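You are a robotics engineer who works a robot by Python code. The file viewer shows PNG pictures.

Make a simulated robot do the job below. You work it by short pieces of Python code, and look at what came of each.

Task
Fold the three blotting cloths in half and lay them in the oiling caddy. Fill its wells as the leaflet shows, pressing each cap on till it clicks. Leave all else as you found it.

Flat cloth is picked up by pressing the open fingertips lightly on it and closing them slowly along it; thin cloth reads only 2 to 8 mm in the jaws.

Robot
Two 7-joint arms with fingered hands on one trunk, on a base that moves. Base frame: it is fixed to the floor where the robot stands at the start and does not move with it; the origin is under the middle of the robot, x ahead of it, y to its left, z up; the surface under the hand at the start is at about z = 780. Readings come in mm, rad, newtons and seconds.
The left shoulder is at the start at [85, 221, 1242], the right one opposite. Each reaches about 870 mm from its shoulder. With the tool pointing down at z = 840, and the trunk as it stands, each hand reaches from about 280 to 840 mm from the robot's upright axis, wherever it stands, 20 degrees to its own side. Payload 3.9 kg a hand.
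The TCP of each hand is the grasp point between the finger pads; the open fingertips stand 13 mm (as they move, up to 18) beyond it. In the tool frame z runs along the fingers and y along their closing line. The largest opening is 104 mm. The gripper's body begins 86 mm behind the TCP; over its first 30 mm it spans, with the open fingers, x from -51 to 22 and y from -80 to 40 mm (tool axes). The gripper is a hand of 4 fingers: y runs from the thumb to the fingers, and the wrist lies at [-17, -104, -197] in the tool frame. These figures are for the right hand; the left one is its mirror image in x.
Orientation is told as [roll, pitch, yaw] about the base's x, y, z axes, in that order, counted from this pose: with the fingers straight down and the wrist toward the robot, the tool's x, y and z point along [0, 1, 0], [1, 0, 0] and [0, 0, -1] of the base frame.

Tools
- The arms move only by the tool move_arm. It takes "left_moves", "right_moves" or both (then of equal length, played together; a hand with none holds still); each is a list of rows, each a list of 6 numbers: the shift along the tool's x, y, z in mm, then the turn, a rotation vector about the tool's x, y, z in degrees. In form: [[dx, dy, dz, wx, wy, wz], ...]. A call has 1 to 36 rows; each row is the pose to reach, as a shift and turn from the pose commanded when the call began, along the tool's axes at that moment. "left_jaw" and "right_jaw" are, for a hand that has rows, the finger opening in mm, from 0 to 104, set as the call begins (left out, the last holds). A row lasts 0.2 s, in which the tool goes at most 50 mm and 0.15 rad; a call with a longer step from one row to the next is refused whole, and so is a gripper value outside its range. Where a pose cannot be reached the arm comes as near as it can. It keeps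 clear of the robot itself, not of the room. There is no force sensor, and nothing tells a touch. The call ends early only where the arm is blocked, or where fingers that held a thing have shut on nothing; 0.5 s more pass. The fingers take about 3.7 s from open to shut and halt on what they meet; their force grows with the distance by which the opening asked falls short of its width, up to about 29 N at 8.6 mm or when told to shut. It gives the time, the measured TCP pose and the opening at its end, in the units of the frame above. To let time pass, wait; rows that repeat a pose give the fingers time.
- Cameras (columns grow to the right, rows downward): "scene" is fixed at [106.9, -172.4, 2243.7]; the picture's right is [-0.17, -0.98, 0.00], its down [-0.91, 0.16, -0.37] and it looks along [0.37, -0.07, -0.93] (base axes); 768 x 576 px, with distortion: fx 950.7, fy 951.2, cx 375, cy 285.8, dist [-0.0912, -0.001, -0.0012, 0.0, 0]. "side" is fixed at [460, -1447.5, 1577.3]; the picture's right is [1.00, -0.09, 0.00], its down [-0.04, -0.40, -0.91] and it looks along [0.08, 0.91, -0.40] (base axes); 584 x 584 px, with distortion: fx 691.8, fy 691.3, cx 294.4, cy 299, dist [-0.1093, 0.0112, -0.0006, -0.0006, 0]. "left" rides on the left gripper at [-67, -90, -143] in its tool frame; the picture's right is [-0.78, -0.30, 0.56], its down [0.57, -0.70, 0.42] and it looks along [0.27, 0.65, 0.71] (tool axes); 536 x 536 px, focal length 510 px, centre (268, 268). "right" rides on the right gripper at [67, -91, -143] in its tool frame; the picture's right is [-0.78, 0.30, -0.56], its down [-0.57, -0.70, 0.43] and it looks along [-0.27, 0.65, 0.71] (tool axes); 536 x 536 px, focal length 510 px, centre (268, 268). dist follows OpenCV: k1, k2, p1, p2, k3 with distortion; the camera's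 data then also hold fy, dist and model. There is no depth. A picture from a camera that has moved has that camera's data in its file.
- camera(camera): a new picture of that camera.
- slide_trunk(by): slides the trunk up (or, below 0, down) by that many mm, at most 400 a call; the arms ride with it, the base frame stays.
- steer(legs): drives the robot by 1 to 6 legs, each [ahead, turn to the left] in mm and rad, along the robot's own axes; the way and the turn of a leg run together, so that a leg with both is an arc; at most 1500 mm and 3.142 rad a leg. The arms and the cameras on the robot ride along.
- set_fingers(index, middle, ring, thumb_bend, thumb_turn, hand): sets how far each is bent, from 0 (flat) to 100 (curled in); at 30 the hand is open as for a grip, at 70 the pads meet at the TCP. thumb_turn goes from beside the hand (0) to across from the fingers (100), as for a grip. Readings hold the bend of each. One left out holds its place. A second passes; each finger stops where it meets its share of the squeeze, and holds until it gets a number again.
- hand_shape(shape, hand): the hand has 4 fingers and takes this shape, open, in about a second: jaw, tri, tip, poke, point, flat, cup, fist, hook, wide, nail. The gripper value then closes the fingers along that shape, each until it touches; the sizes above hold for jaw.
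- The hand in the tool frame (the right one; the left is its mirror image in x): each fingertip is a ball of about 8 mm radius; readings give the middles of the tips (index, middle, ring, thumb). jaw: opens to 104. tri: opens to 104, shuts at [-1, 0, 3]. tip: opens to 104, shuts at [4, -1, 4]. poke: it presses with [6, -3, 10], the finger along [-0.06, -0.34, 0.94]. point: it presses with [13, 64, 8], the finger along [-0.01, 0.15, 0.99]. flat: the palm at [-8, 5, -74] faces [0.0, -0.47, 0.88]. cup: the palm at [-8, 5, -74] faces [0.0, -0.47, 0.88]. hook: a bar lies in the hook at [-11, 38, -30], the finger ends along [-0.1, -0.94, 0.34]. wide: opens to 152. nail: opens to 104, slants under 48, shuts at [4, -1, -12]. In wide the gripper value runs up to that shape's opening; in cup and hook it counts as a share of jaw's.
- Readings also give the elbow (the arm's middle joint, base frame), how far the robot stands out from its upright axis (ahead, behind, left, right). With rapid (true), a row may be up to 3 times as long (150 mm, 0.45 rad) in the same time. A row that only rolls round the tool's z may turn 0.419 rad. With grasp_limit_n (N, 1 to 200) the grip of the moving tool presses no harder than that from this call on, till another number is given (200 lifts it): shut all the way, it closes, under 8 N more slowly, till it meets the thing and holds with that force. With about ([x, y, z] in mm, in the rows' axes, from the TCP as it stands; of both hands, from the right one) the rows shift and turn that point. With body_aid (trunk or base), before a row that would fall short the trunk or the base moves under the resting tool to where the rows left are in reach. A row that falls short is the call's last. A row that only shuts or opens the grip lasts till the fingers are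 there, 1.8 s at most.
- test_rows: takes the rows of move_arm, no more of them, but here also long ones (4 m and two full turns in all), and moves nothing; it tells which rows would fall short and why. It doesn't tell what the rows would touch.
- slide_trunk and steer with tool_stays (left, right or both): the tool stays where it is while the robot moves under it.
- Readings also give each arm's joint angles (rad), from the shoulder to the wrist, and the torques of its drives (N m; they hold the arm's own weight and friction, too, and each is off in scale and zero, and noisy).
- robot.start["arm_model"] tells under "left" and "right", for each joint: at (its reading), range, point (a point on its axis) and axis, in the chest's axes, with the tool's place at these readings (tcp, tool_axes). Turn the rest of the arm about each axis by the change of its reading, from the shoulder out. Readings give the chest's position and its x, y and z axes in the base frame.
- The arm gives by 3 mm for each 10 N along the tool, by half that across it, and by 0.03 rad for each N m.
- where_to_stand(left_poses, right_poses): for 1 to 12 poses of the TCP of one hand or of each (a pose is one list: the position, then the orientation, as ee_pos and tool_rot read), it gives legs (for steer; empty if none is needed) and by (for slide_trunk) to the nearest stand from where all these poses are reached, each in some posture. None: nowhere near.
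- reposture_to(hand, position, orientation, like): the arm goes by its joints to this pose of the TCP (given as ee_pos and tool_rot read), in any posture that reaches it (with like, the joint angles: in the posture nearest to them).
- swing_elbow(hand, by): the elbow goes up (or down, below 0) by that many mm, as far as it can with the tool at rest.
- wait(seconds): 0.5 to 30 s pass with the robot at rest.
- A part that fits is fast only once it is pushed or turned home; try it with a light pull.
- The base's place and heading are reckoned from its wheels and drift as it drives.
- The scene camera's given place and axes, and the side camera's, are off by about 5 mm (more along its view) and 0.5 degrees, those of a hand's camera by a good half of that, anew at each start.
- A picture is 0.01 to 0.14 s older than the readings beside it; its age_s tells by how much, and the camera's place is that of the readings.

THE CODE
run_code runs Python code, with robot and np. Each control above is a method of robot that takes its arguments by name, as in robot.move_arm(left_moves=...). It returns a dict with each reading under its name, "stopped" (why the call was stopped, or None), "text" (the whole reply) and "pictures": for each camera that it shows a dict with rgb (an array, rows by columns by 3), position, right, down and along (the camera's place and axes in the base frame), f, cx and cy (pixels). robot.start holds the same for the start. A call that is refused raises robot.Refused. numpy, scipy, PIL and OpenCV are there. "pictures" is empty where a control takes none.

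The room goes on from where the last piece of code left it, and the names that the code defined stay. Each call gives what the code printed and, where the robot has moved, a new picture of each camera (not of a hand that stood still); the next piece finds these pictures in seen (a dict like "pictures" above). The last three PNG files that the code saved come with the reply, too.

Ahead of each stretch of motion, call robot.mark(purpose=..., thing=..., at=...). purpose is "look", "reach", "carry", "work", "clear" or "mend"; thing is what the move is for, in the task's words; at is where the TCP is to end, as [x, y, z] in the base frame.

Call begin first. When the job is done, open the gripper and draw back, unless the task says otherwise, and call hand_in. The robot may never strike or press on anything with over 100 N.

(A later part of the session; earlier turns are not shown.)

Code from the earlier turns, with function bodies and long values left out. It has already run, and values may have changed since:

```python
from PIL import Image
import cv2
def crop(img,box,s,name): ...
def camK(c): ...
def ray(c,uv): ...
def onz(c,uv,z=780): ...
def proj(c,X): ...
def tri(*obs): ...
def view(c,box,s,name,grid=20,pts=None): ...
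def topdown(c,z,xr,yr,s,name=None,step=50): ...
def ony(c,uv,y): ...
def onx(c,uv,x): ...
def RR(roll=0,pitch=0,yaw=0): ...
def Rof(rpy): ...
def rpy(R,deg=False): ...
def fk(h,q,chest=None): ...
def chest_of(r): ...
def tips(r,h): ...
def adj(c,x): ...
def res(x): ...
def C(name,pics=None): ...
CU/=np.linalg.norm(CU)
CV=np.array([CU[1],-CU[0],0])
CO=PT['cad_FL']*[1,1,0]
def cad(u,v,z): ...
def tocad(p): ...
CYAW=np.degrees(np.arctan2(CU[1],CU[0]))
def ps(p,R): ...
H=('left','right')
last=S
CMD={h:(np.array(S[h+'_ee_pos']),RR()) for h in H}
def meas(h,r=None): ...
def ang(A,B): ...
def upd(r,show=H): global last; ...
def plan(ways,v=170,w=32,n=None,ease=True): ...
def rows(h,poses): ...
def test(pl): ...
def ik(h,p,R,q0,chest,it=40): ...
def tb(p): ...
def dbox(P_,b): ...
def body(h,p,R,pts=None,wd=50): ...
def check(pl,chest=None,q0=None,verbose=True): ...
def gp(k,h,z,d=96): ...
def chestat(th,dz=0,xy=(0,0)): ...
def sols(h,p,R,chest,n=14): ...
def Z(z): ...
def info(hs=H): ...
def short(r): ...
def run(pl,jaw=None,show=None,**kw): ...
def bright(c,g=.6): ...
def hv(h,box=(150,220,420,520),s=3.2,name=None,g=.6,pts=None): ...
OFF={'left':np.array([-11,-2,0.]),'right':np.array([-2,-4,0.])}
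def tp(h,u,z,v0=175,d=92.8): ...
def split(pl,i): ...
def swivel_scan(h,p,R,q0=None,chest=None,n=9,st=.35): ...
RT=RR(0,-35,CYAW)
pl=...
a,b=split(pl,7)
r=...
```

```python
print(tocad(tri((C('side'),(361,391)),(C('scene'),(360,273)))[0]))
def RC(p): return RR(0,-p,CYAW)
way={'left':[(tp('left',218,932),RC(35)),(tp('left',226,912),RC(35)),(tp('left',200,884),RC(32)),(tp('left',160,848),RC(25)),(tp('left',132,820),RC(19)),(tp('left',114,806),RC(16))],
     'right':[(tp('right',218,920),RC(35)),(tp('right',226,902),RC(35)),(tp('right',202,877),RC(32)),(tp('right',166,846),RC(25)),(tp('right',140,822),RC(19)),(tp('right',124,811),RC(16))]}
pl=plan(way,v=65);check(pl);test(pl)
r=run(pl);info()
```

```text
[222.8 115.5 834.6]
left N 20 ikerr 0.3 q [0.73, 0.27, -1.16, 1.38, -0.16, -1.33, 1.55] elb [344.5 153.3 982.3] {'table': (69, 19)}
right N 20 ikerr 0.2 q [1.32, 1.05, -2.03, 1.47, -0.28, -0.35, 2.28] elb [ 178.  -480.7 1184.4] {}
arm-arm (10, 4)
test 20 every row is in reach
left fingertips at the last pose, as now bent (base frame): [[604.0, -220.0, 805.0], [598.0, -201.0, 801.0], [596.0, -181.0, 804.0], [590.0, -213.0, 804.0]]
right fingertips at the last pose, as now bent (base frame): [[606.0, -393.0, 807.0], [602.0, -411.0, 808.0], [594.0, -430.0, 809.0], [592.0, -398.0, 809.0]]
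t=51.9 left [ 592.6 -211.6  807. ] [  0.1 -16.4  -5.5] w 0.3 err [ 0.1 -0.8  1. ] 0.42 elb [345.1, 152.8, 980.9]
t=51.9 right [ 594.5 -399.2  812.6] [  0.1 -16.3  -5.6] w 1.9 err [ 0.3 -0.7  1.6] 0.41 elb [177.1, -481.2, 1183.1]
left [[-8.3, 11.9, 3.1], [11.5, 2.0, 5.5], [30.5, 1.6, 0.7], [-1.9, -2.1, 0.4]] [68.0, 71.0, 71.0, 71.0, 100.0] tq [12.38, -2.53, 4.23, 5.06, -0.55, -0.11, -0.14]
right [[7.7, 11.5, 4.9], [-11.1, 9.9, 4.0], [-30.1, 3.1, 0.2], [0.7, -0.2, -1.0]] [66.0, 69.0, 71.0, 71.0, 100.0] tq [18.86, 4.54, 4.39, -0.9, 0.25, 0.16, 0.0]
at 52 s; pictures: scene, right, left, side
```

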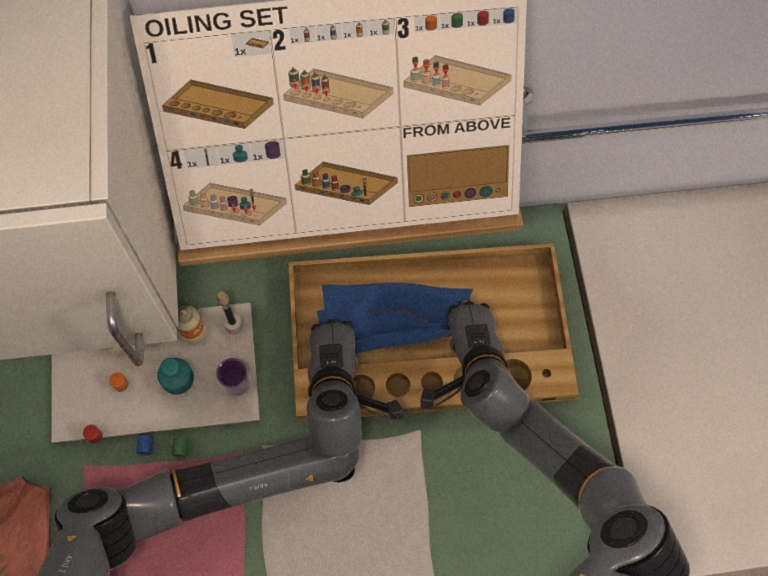

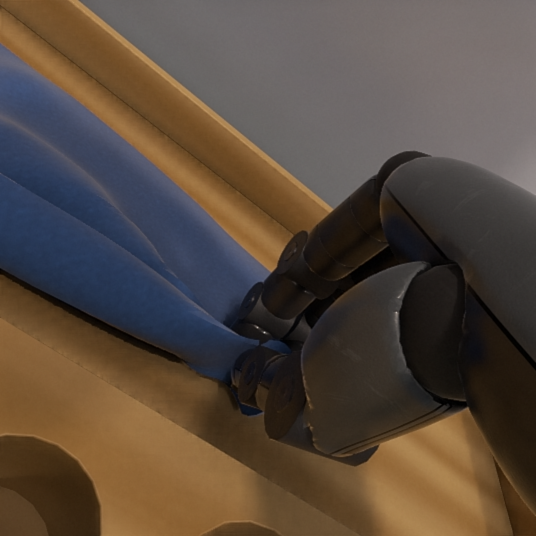

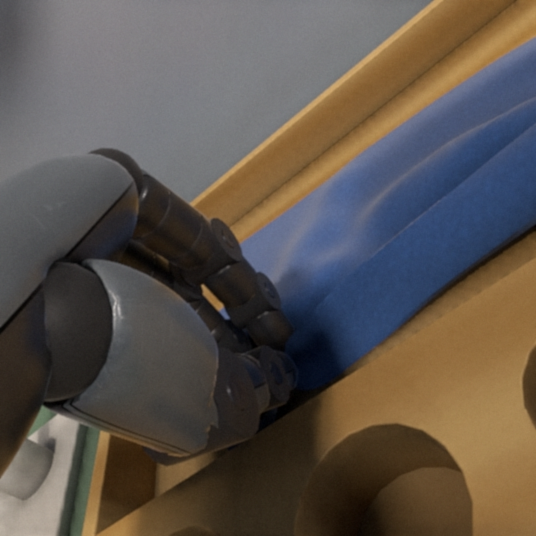

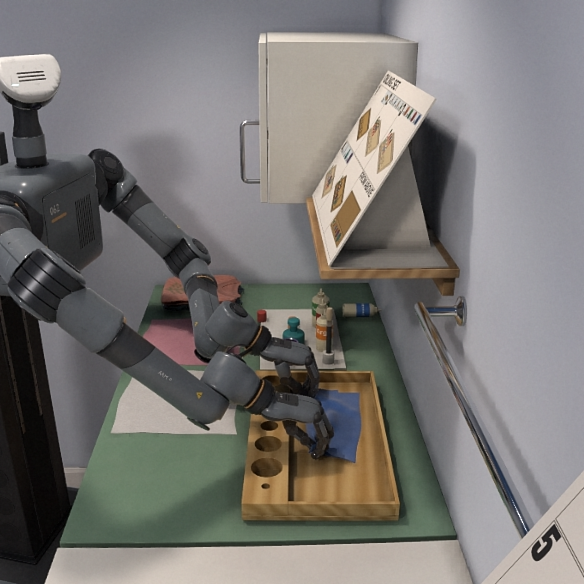

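```python
def cadview(c,z,ur,vr,s,name=None,step=25,g=.7):
    us=np.arange(ur[1],ur[0],-1/s);vs=np.arange(vr[0],vr[1],1/s)
    Vv,Uu=np.meshgrid(vs,us)
    X=CO+Uu[...,None]*CU+Vv[...,None]*CV+[0,0,z]
    uv=proj(c,X.reshape(-1,3)).reshape(*Uu.shape,2).astype(np.float32)
    im=cv2.remap(bright(c,g),uv[...,0],uv[...,1],cv2.INTER_CUBIC);ov=im.copy()
    for x in range(int(np.ceil(ur[0]/step)*step),int(ur[1]),step):
        r=int((ur[1]-x)*s);cv2.line(ov,(0,r),(im.shape[1],r),(255,255,0),1)
        for I in(im,ov): cv2.putText(I,str(x),(2,r-2),0,.4,(255,255,0),1)
    for y in range(int(np.ceil(vr[0]/step)*step),int(vr[1]),step):
        r=int((y-vr[0])*s);cv2.line(ov,(r,0),(r,im.shape[0]),(255,255,0),1)
        for I in(im,ov): cv2.putText(I,str(y),(r+2,12),0,.4,(255,255,0),1)
    im=cv2.addWeighted(im,.82,ov,.18,0)
    if name: Image.fromarray(im).save(name)
    return im
cadview(C('scene'),793,(50,280),(-10,350),4,'a.png')
view(bright(seen['side']),(270,360,400,480),9,'b.png',10);
```

```text
at 52 s; pictures: a.png, b.png
```

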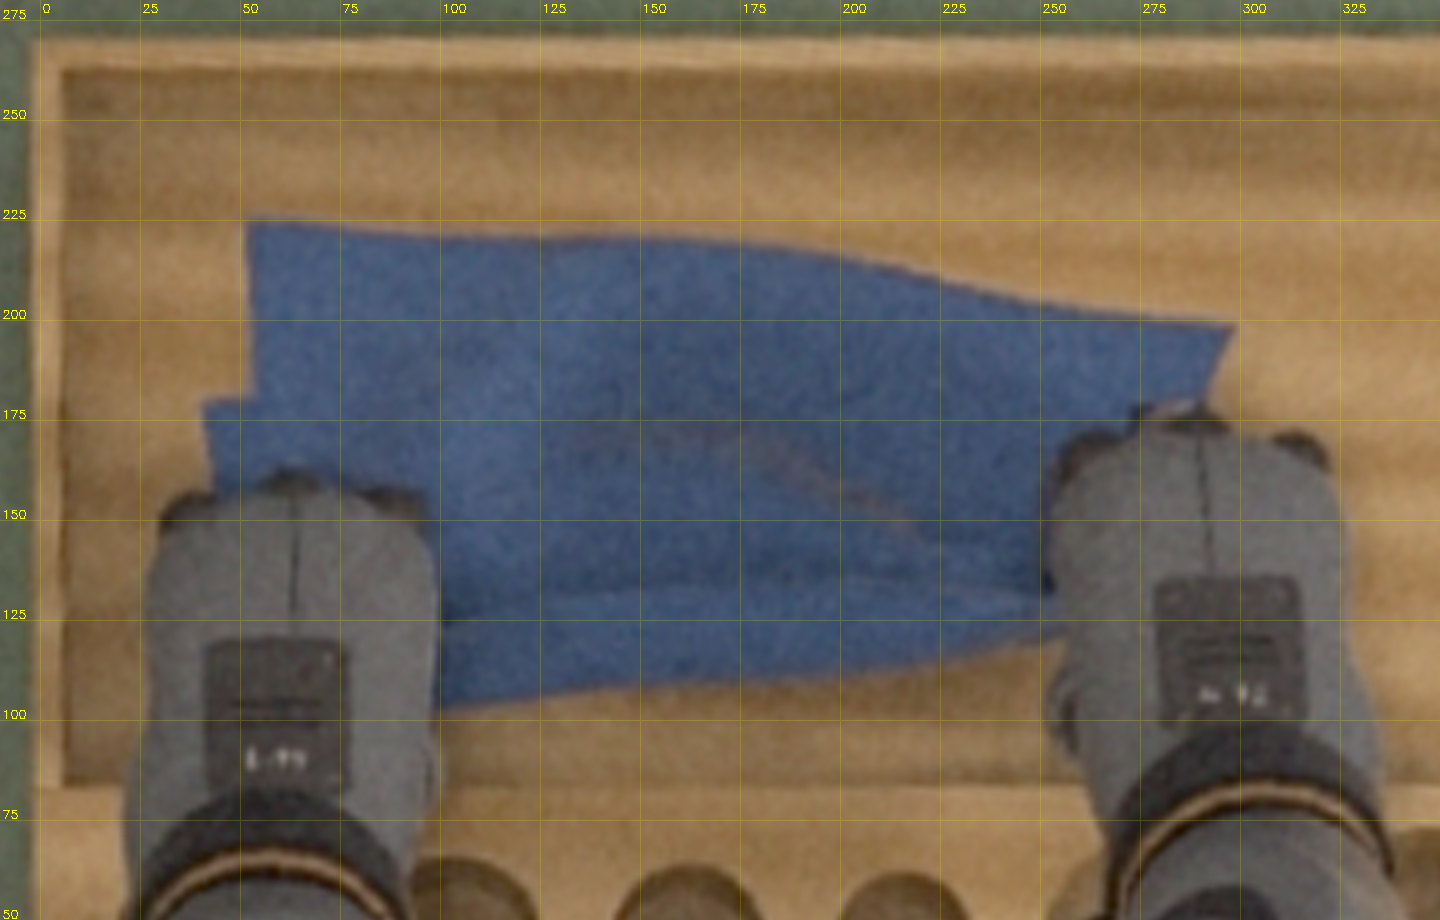

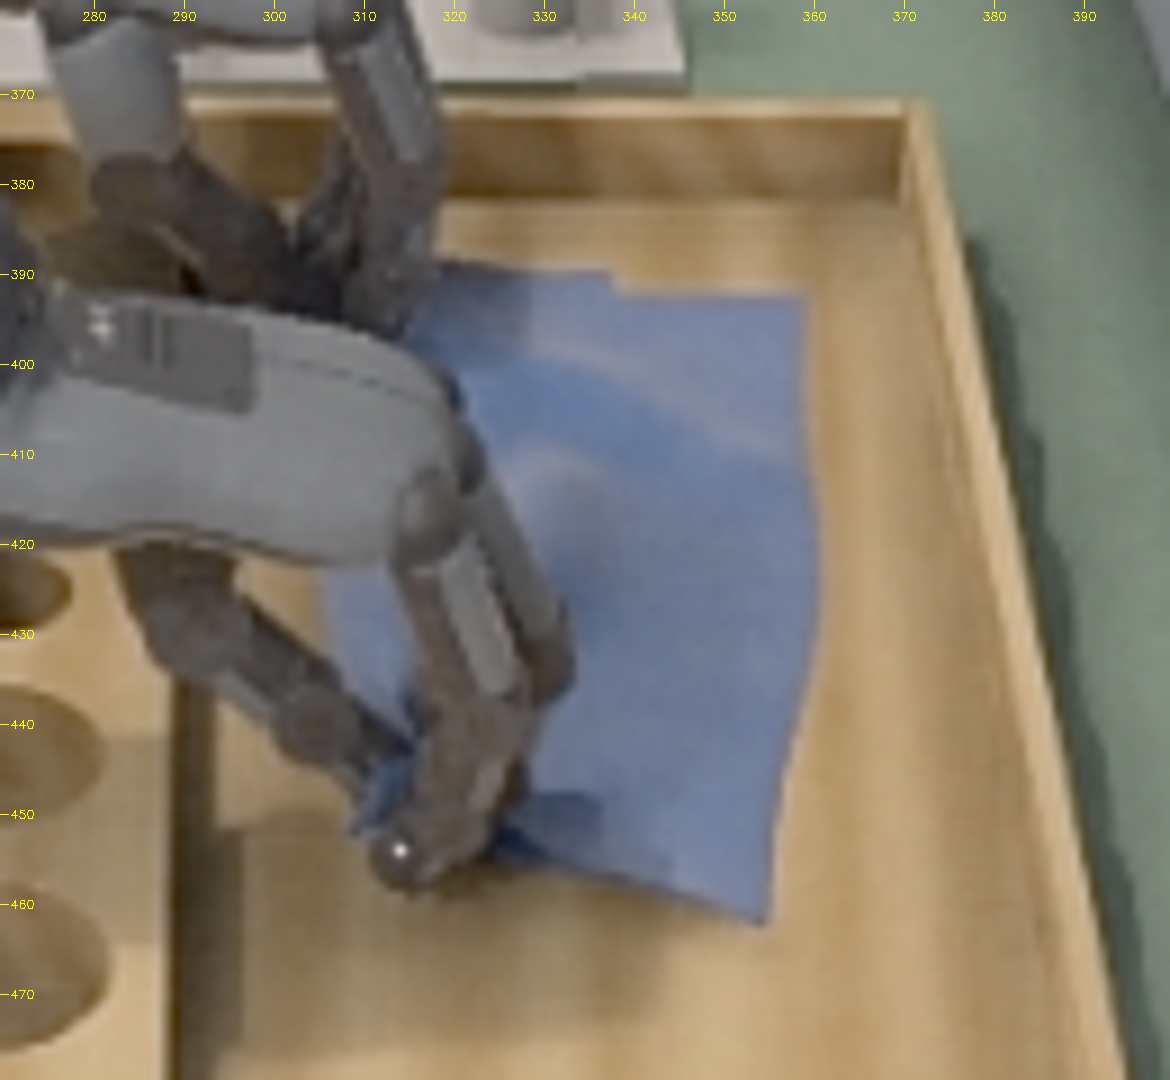

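```python
robot.mark(purpose='clear',thing='blue blotting cloth',at=[float(a) for a in tp('right',115,880)])
r=run(plan({'left':[(tp('left',118,813),RC(16))],'right':[(tp('right',130,820),RC(16))]},n=2,ease=False),show=[])
pl={'left':[(tp('left',u,z),RC(16)) for u,z in[(119,814),(121,815),(122,817),(122,820),(122,825),(120,832),(117,841),(113,852),(110,864),(108,874),(107,880)]],
    'right':[(tp('right',u,z),RC(16)) for u,z in[(130,821),(130,822),(130,824),(129,827),(127,831),(124,837),(120,845),(116,855),(112,866),(109,875),(107,880)]]}
r=run(pl,jaw=44);info()
```

```text
t=55.4 left [ 585.6 -210.1  878.4] [  0.2 -16.2  -5.6] w 44.6 err [ 0.   0.  -1.6] 0.36 elb [356.8, 156.9, 994.0]
t=55.4 right [ 576.9 -398.   877.4] [  0.1 -16.   -5.4] w 44.0 err [-0.3 -1.1 -2.6] 0.11 elb [156.0, -490.0, 1243.1]
left [[-9.8, 30.1, 4.6], [11.3, 29.6, 4.1], [32.3, 29.7, 1.4], [-0.1, -30.9, 3.1]] [53.0, 53.0, 53.0, 53.0, 100.0] tq [15.29, -1.64, 5.84, 5.73, -1.4, 0.26, 0.04]
right [[10.1, 30.0, 4.2], [-10.6, 29.9, 4.0], [-32.1, 29.7, 2.0], [-0.1, -31.0, 2.7]] [53.0, 53.0, 53.0, 53.0, 100.0] tq [23.22, 4.0, 8.54, -3.09, 0.1, -0.31, 0.11]
at 55 s; pictures: scene, right, left, side
```

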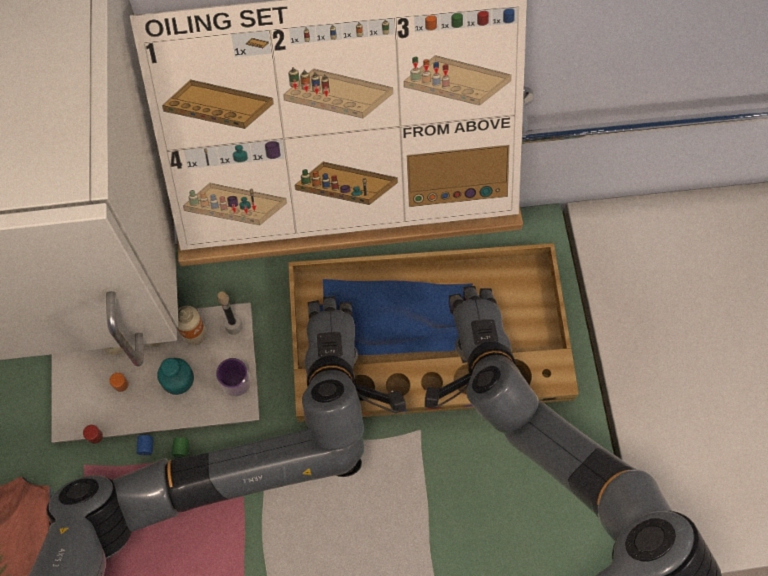

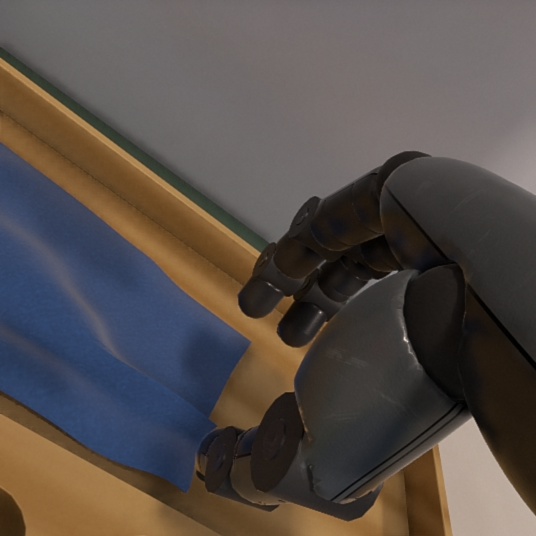

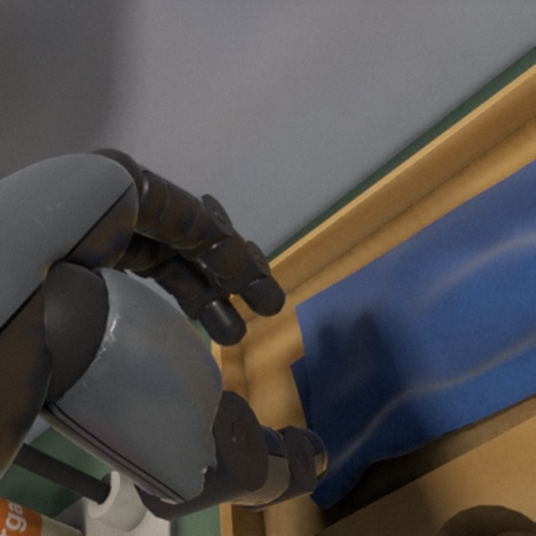

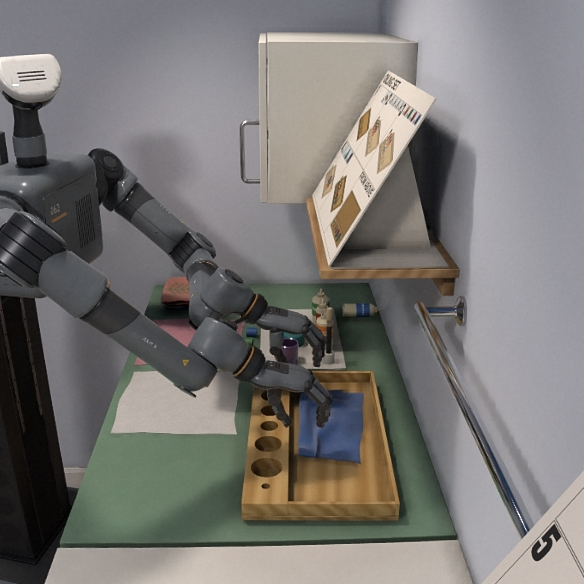

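```python
a=cadview(C('scene'),794,(50,280),(-10,350),3.6)
b=cadview(C('side'),794,(50,280),(-10,350),3.6)
Image.fromarray(np.vstack([a,b])).save('a.png')
def shifted(c,h): c=dict(c);c['position']=np.array(c['position'])-OFF[h];return c
a=cadview(shifted(seen['left'],'left'),794,(50,280),(-10,200),3.6);b=cadview(shifted(seen['right'],'right'),794,(50,280),(140,350),3.6)
Image.fromarray(np.hstack([a,b])).save('b.png')
view(bright(seen['side']),(280,375,380,475),10,'c.png',10);
```

```text
at 55 s; pictures: a.png, b.png, c.png
```

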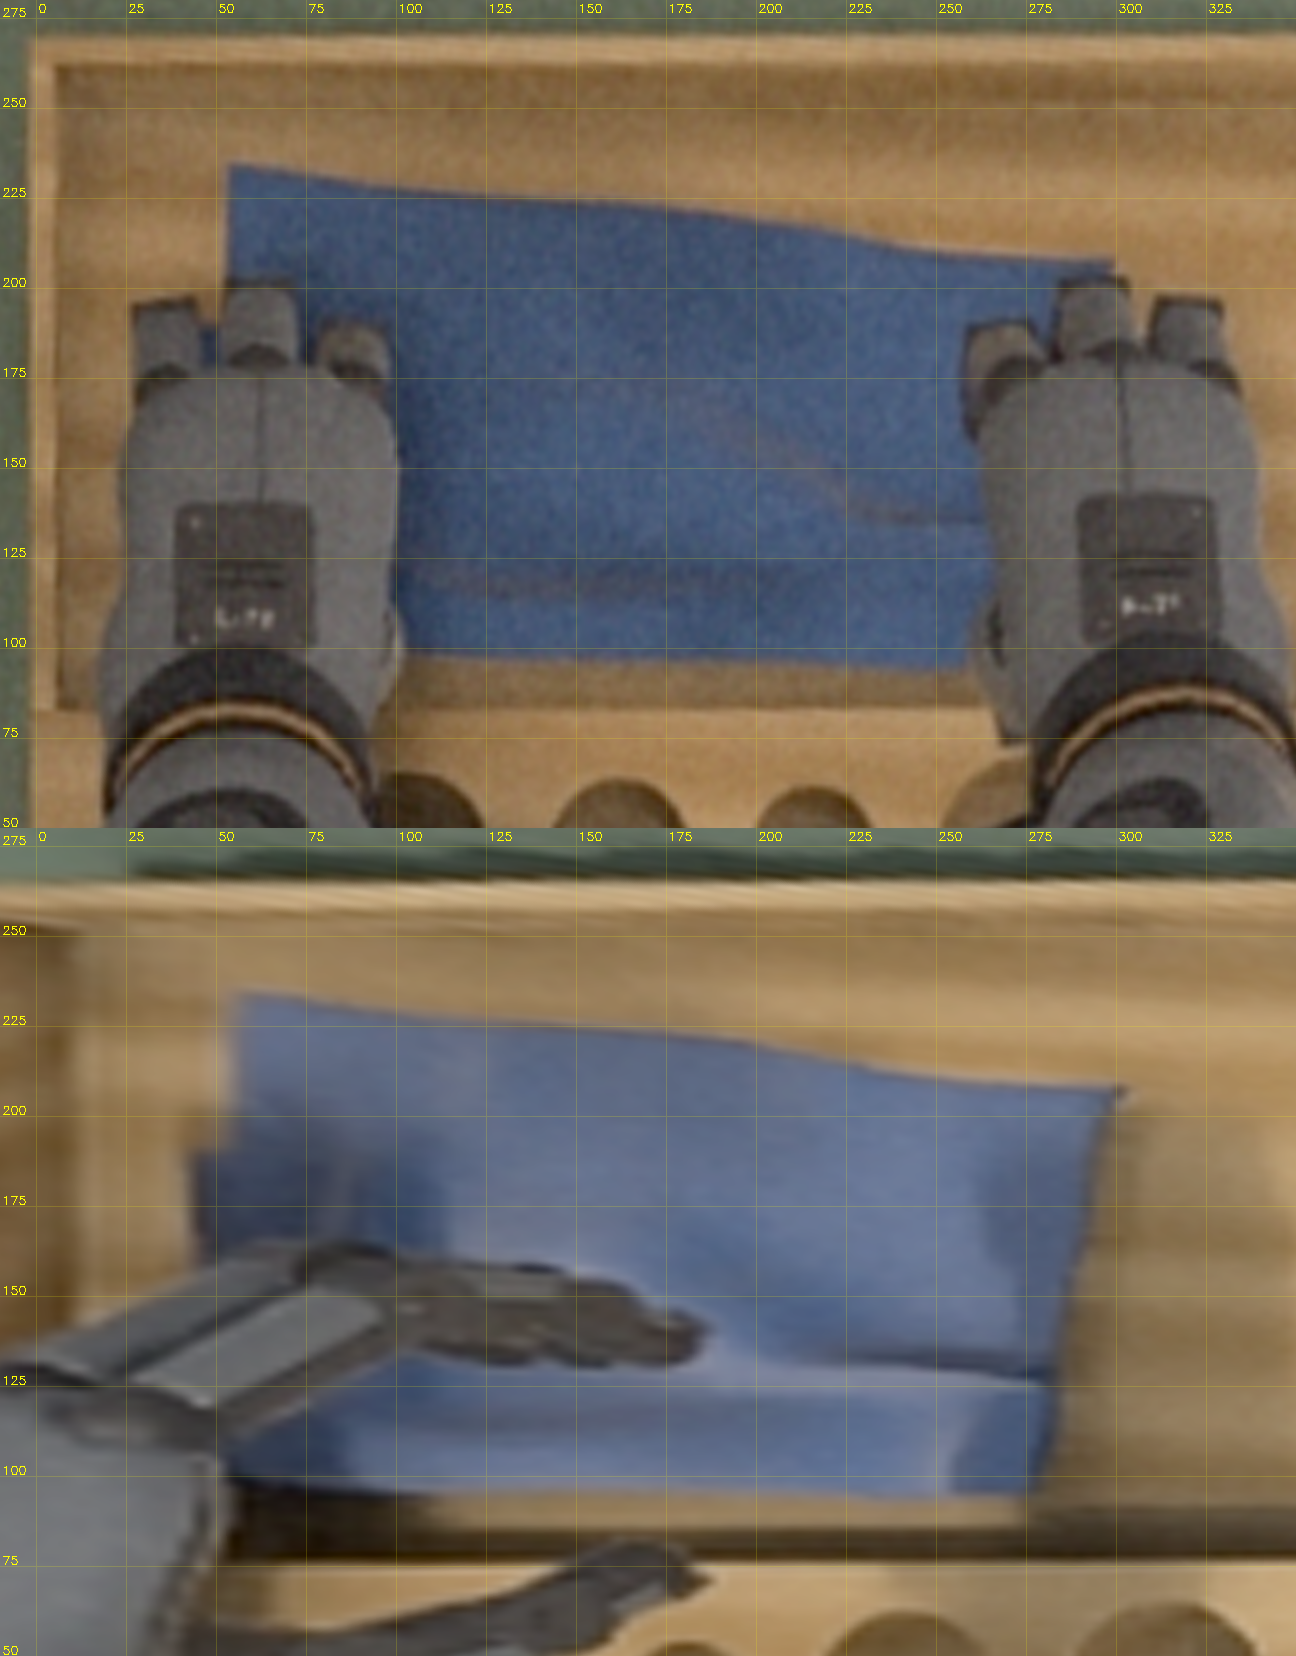

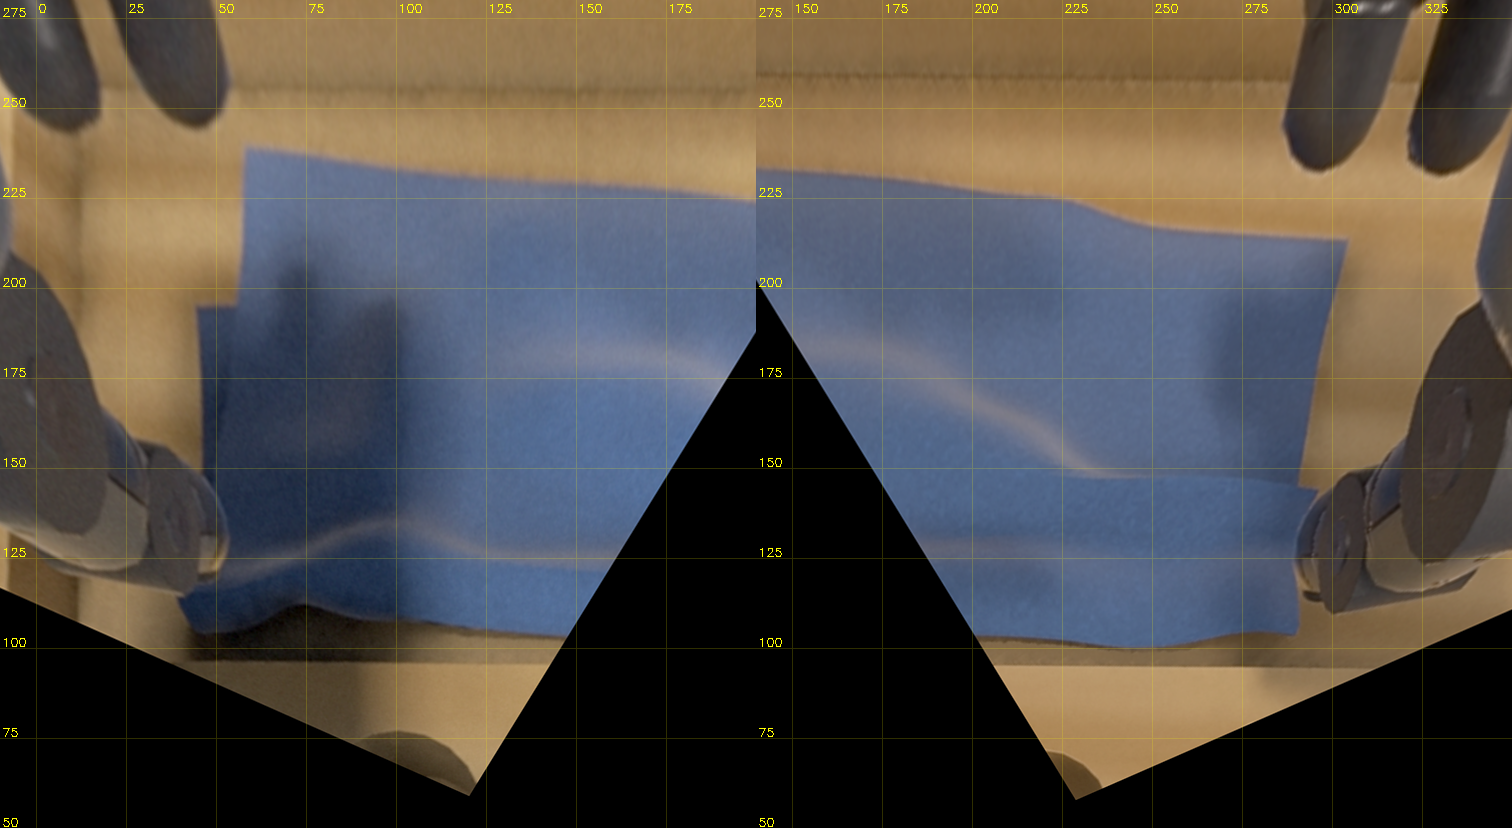

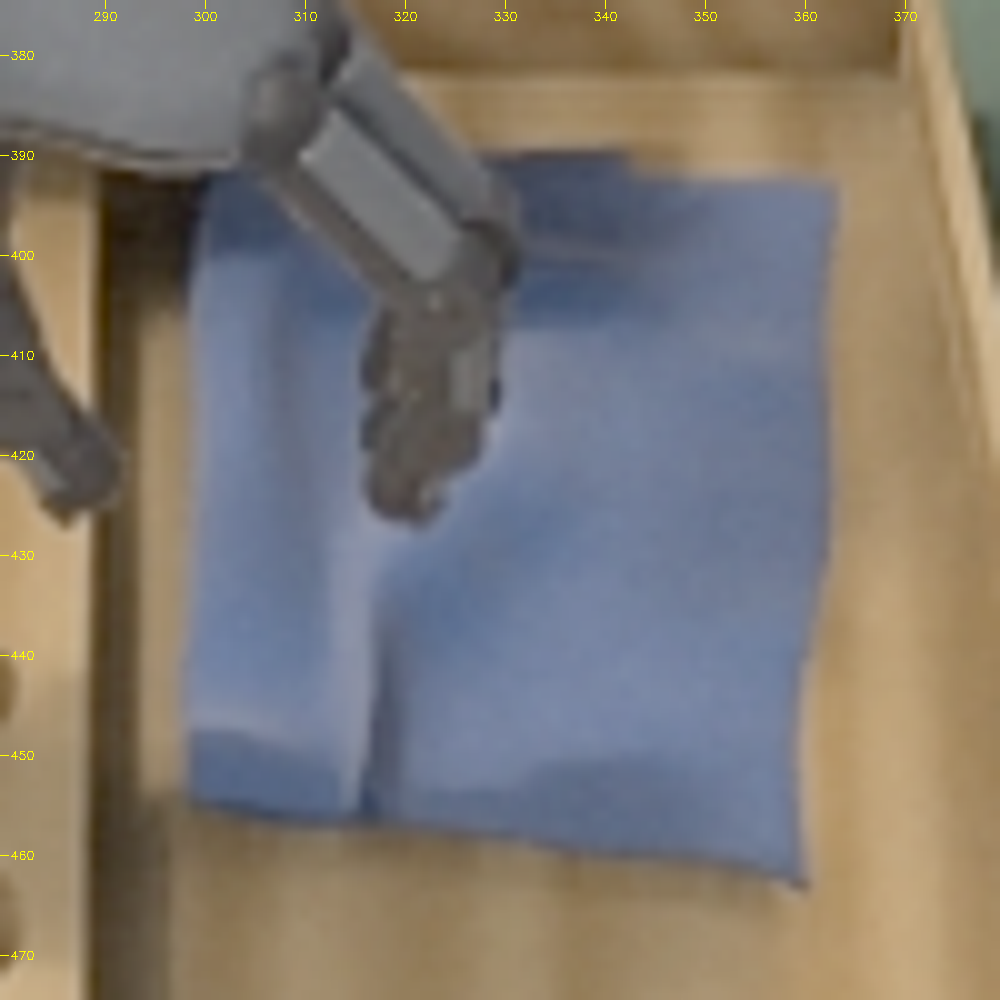

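```python
robot.mark(purpose='mend',thing='blue blotting cloth (line up its left corners)',at=[float(a) for a in cad(160,55,797)+OFF['left']])
r=upd(robot.hand_shape(shape='point',hand='left'),['left']);info(['left'])
Rp=RC(4);tipL=np.array(r['left_fingertips'][0])
def ptip(u,v,z): return cad(u,v,z)+OFF['left']-Rp@tipL
pl=plan({'left':[(ptip(224,67,835),Rp),(ptip(225,67,803),Rp)]},v=90);check(pl);test(pl)
r=run(pl);print(tips(r,'left'))
```

```text
t=57.0 left [ 585.5 -210.2  878.3] [  0.2 -16.2  -5.6] w 0.0 err [-0.1 -0.1 -1.7] 0.36 elb [356.8, 156.9, 994.0]
left [[-13.2, 66.6, -0.9], [10.7, -6.8, -49.5], [29.5, -10.4, -57.2], [-19.9, 31.5, -26.7]] [27.0, 96.0, 98.0, 96.0, 84.0] tq [15.31, -1.68, 6.54, 6.08, -1.47, 0.13, -0.04]
left N 9 ikerr 0.3 q [0.8, 0.28, -1.02, 1.26, 0.13, -1.25, 1.34] elb [360.2 148.4 998.9] {}
arm-arm (11, 0)
test 9 every row is in reach
left fingertips at the last pose, as now bent (base frame): [[704.0, -206.0, 802.0], [630.0, -175.0, 846.0], [628.0, -156.0, 853.0], [668.0, -210.0, 824.0]]
t=59.2 left [ 640. -187.  796.] [ 0.1 -4.  -5.4] w 96.1 err [ 0.4 -0.3 -1.5] 0.12 elb [360.0, 147.2, 998.9]
[[ 701.4 -206.6  799.9]
 [ 630.1 -175.1  851.2]
 [ 628.9 -156.7  855.7]
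 [ 666.1 -208.3  825.1]]
at 59 s; pictures: scene, left, side
```

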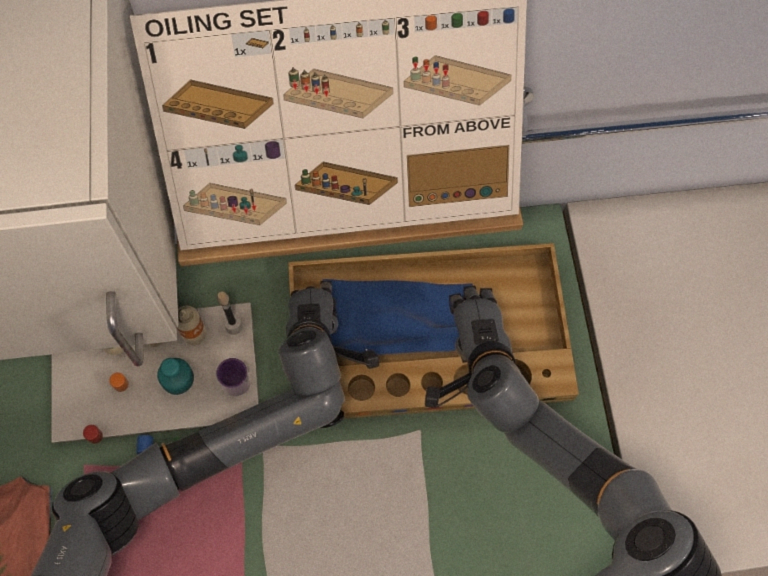

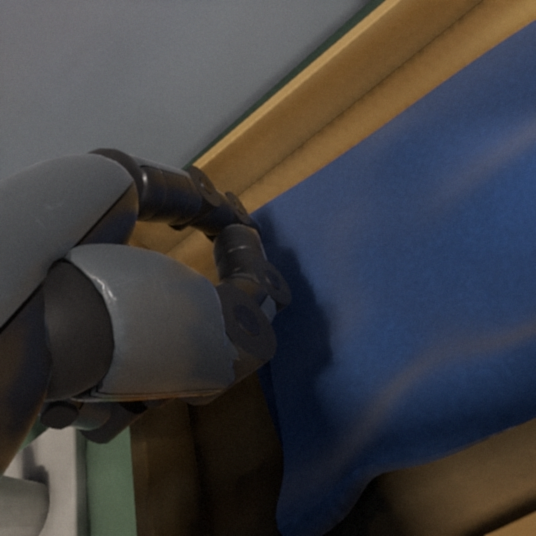

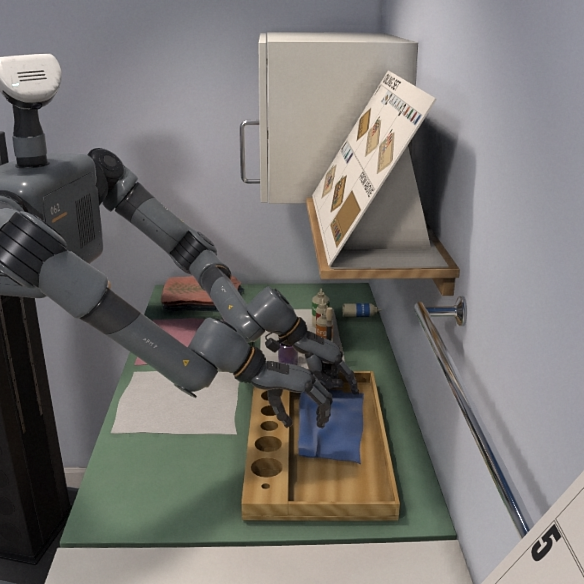

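```python
def touch(h,step=1.3,maxn=5,thr=.7,d=None):
    d=np.array([0,0,-1.]) if d is None else d
    e0=-(meas(h)[0]-CMD[h][0])@d
    for i in range(maxn):
        r=run({h:[(CMD[h][0]+d*step,CMD[h][1])]},show=[])
        e=-(meas(h)[0]-CMD[h][0])@d-e0;print(h,'z',meas(h)[0],'give',round(e,1),r[h+'_bend'],r[h+'_joint torques'])
        if e>thr: return True
    return False
ok=touch('left',1.8,3)
if ok:
    p0=CMD['left'][0]
    pl=plan({'left':[(p0-CU*33-CV*5,Rp)]},v=30);r=run(pl);print(tips(r,'left')[0])
```

```text
left z [ 640.  -187.3  795.2] give 1.0 [29.0, 100.0, 100.0, 100.0, 87.0] [15.73, -0.92, 5.54, 5.52, -1.3, 0.25, 0.0]
t=61.5 left [ 607.2 -179.4  795. ] [ 0.  -4.2 -5.4] w 96.1 err [-0.  -0.8 -0.7] 0.18 elb [351.9, 168.0, 986.8]
[ 668.6 -198.9  799.1]
at 61 s; pictures: scene, left, side
```

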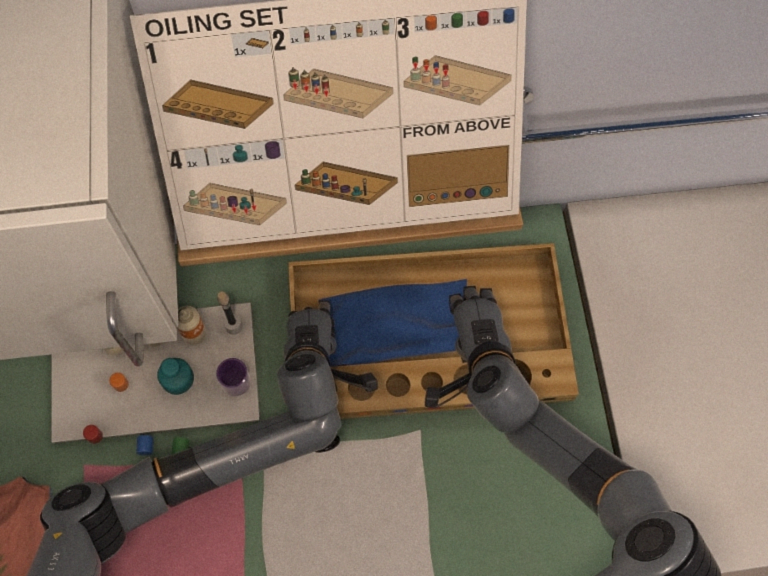

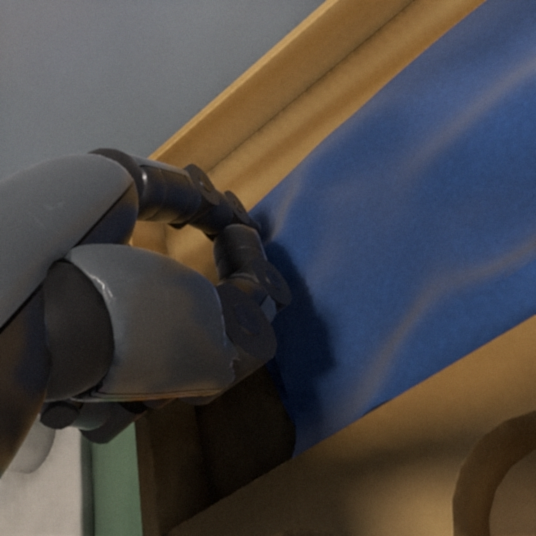

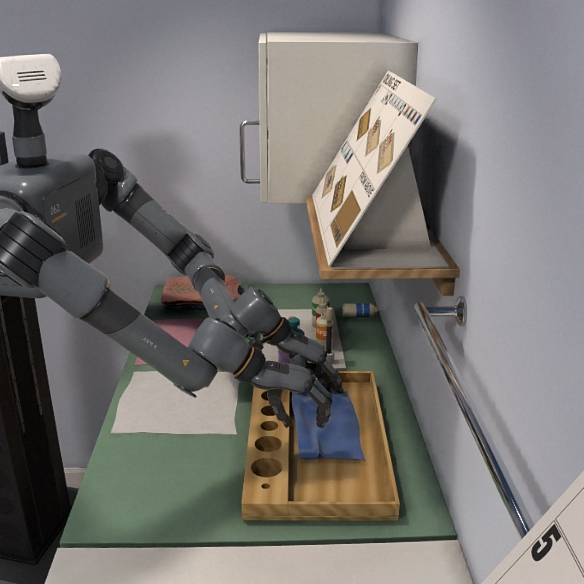

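```python
a=cadview(C('scene'),794,(50,280),(-10,350),3.6)
b=cadview(C('side'),794,(50,280),(-10,350),3.6)
Image.fromarray(np.vstack([a,b])).save('a.png')
cadview(shifted(seen['left'],'left'),794,(50,280),(-10,200),4.5,'b.png',g=.45)
view(bright(seen['side']),(280,365,380,475),10,'c.png',10);
```

```text
at 61 s; pictures: a.png, b.png, c.png
```

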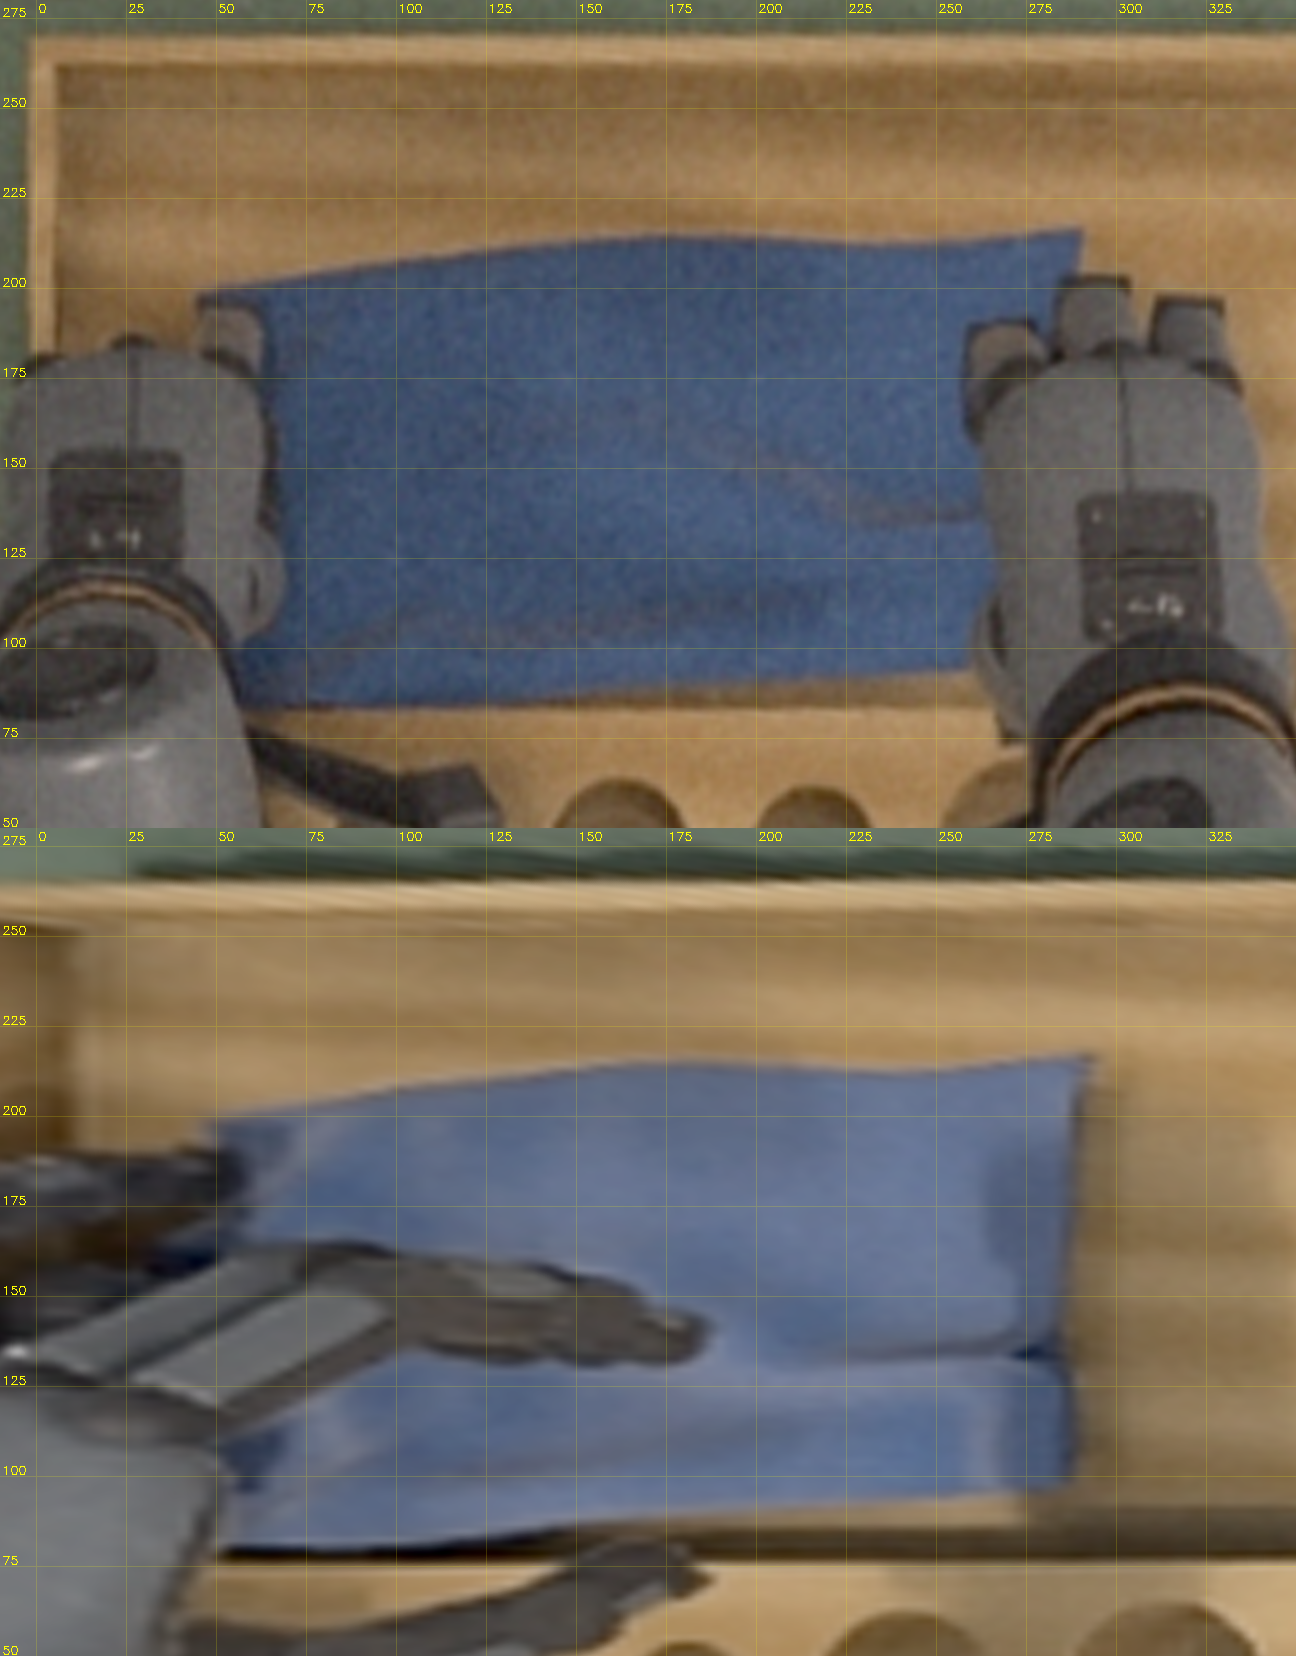

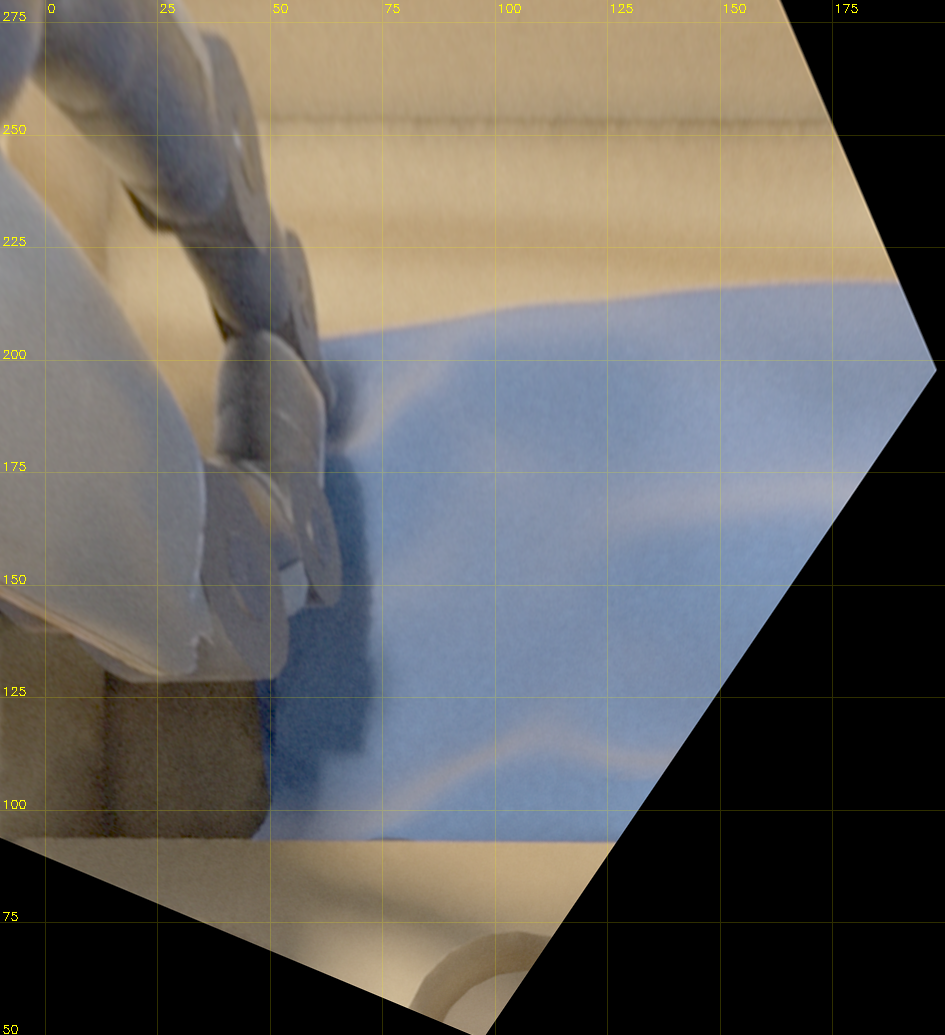

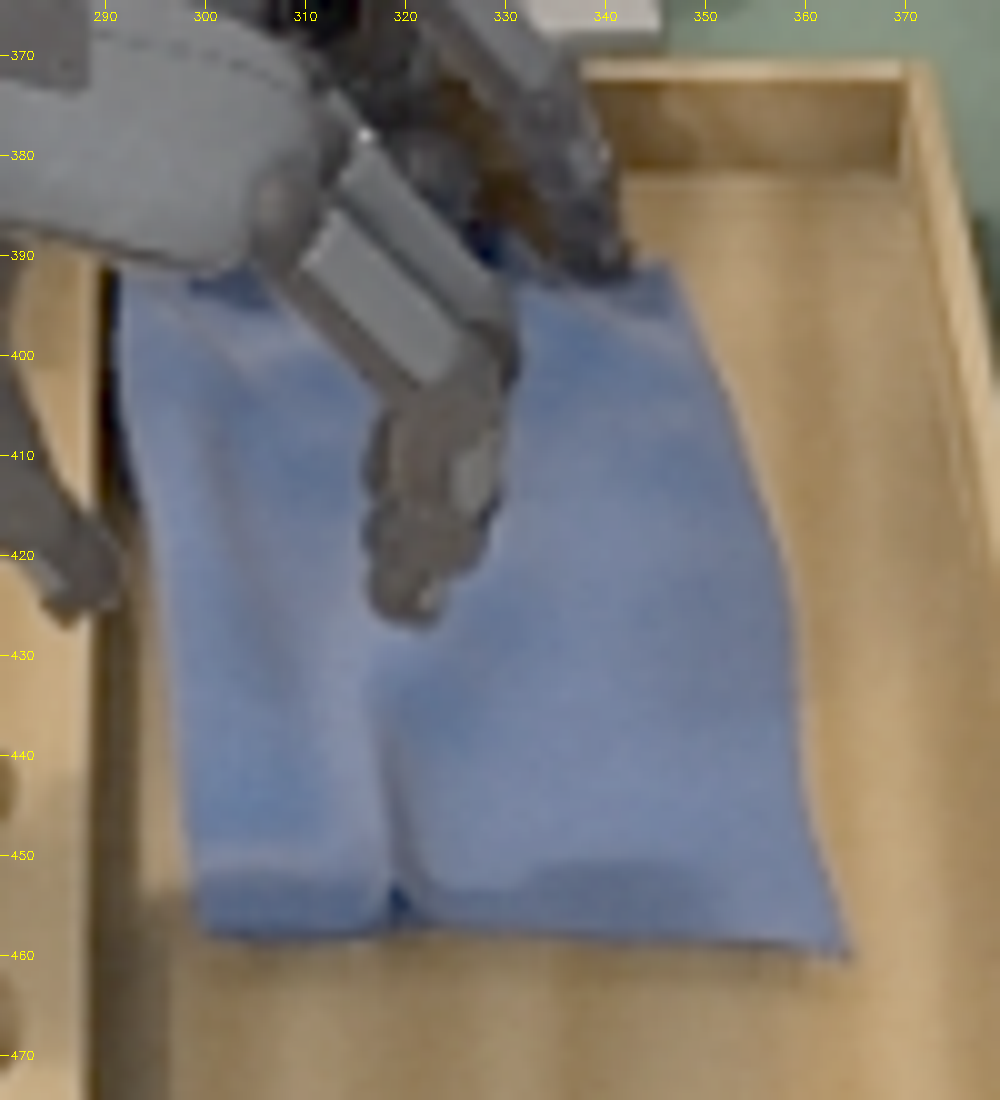

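```python
p0=CMD['left'][0]
r=run(plan({'left':[(p0+Z(18),Rp),(p0+Z(50)-CU*25,Rp)]},v=80))
```

```text
t=63.1 left [ 582.3 -176.2  844.3] [ 0.  -4.1 -5.4] w 96.1 err [-0.   0.1 -1.4] 0.07 elb [353.1, 176.9, 986.9]
at 63 s; pictures: scene, left, side
```

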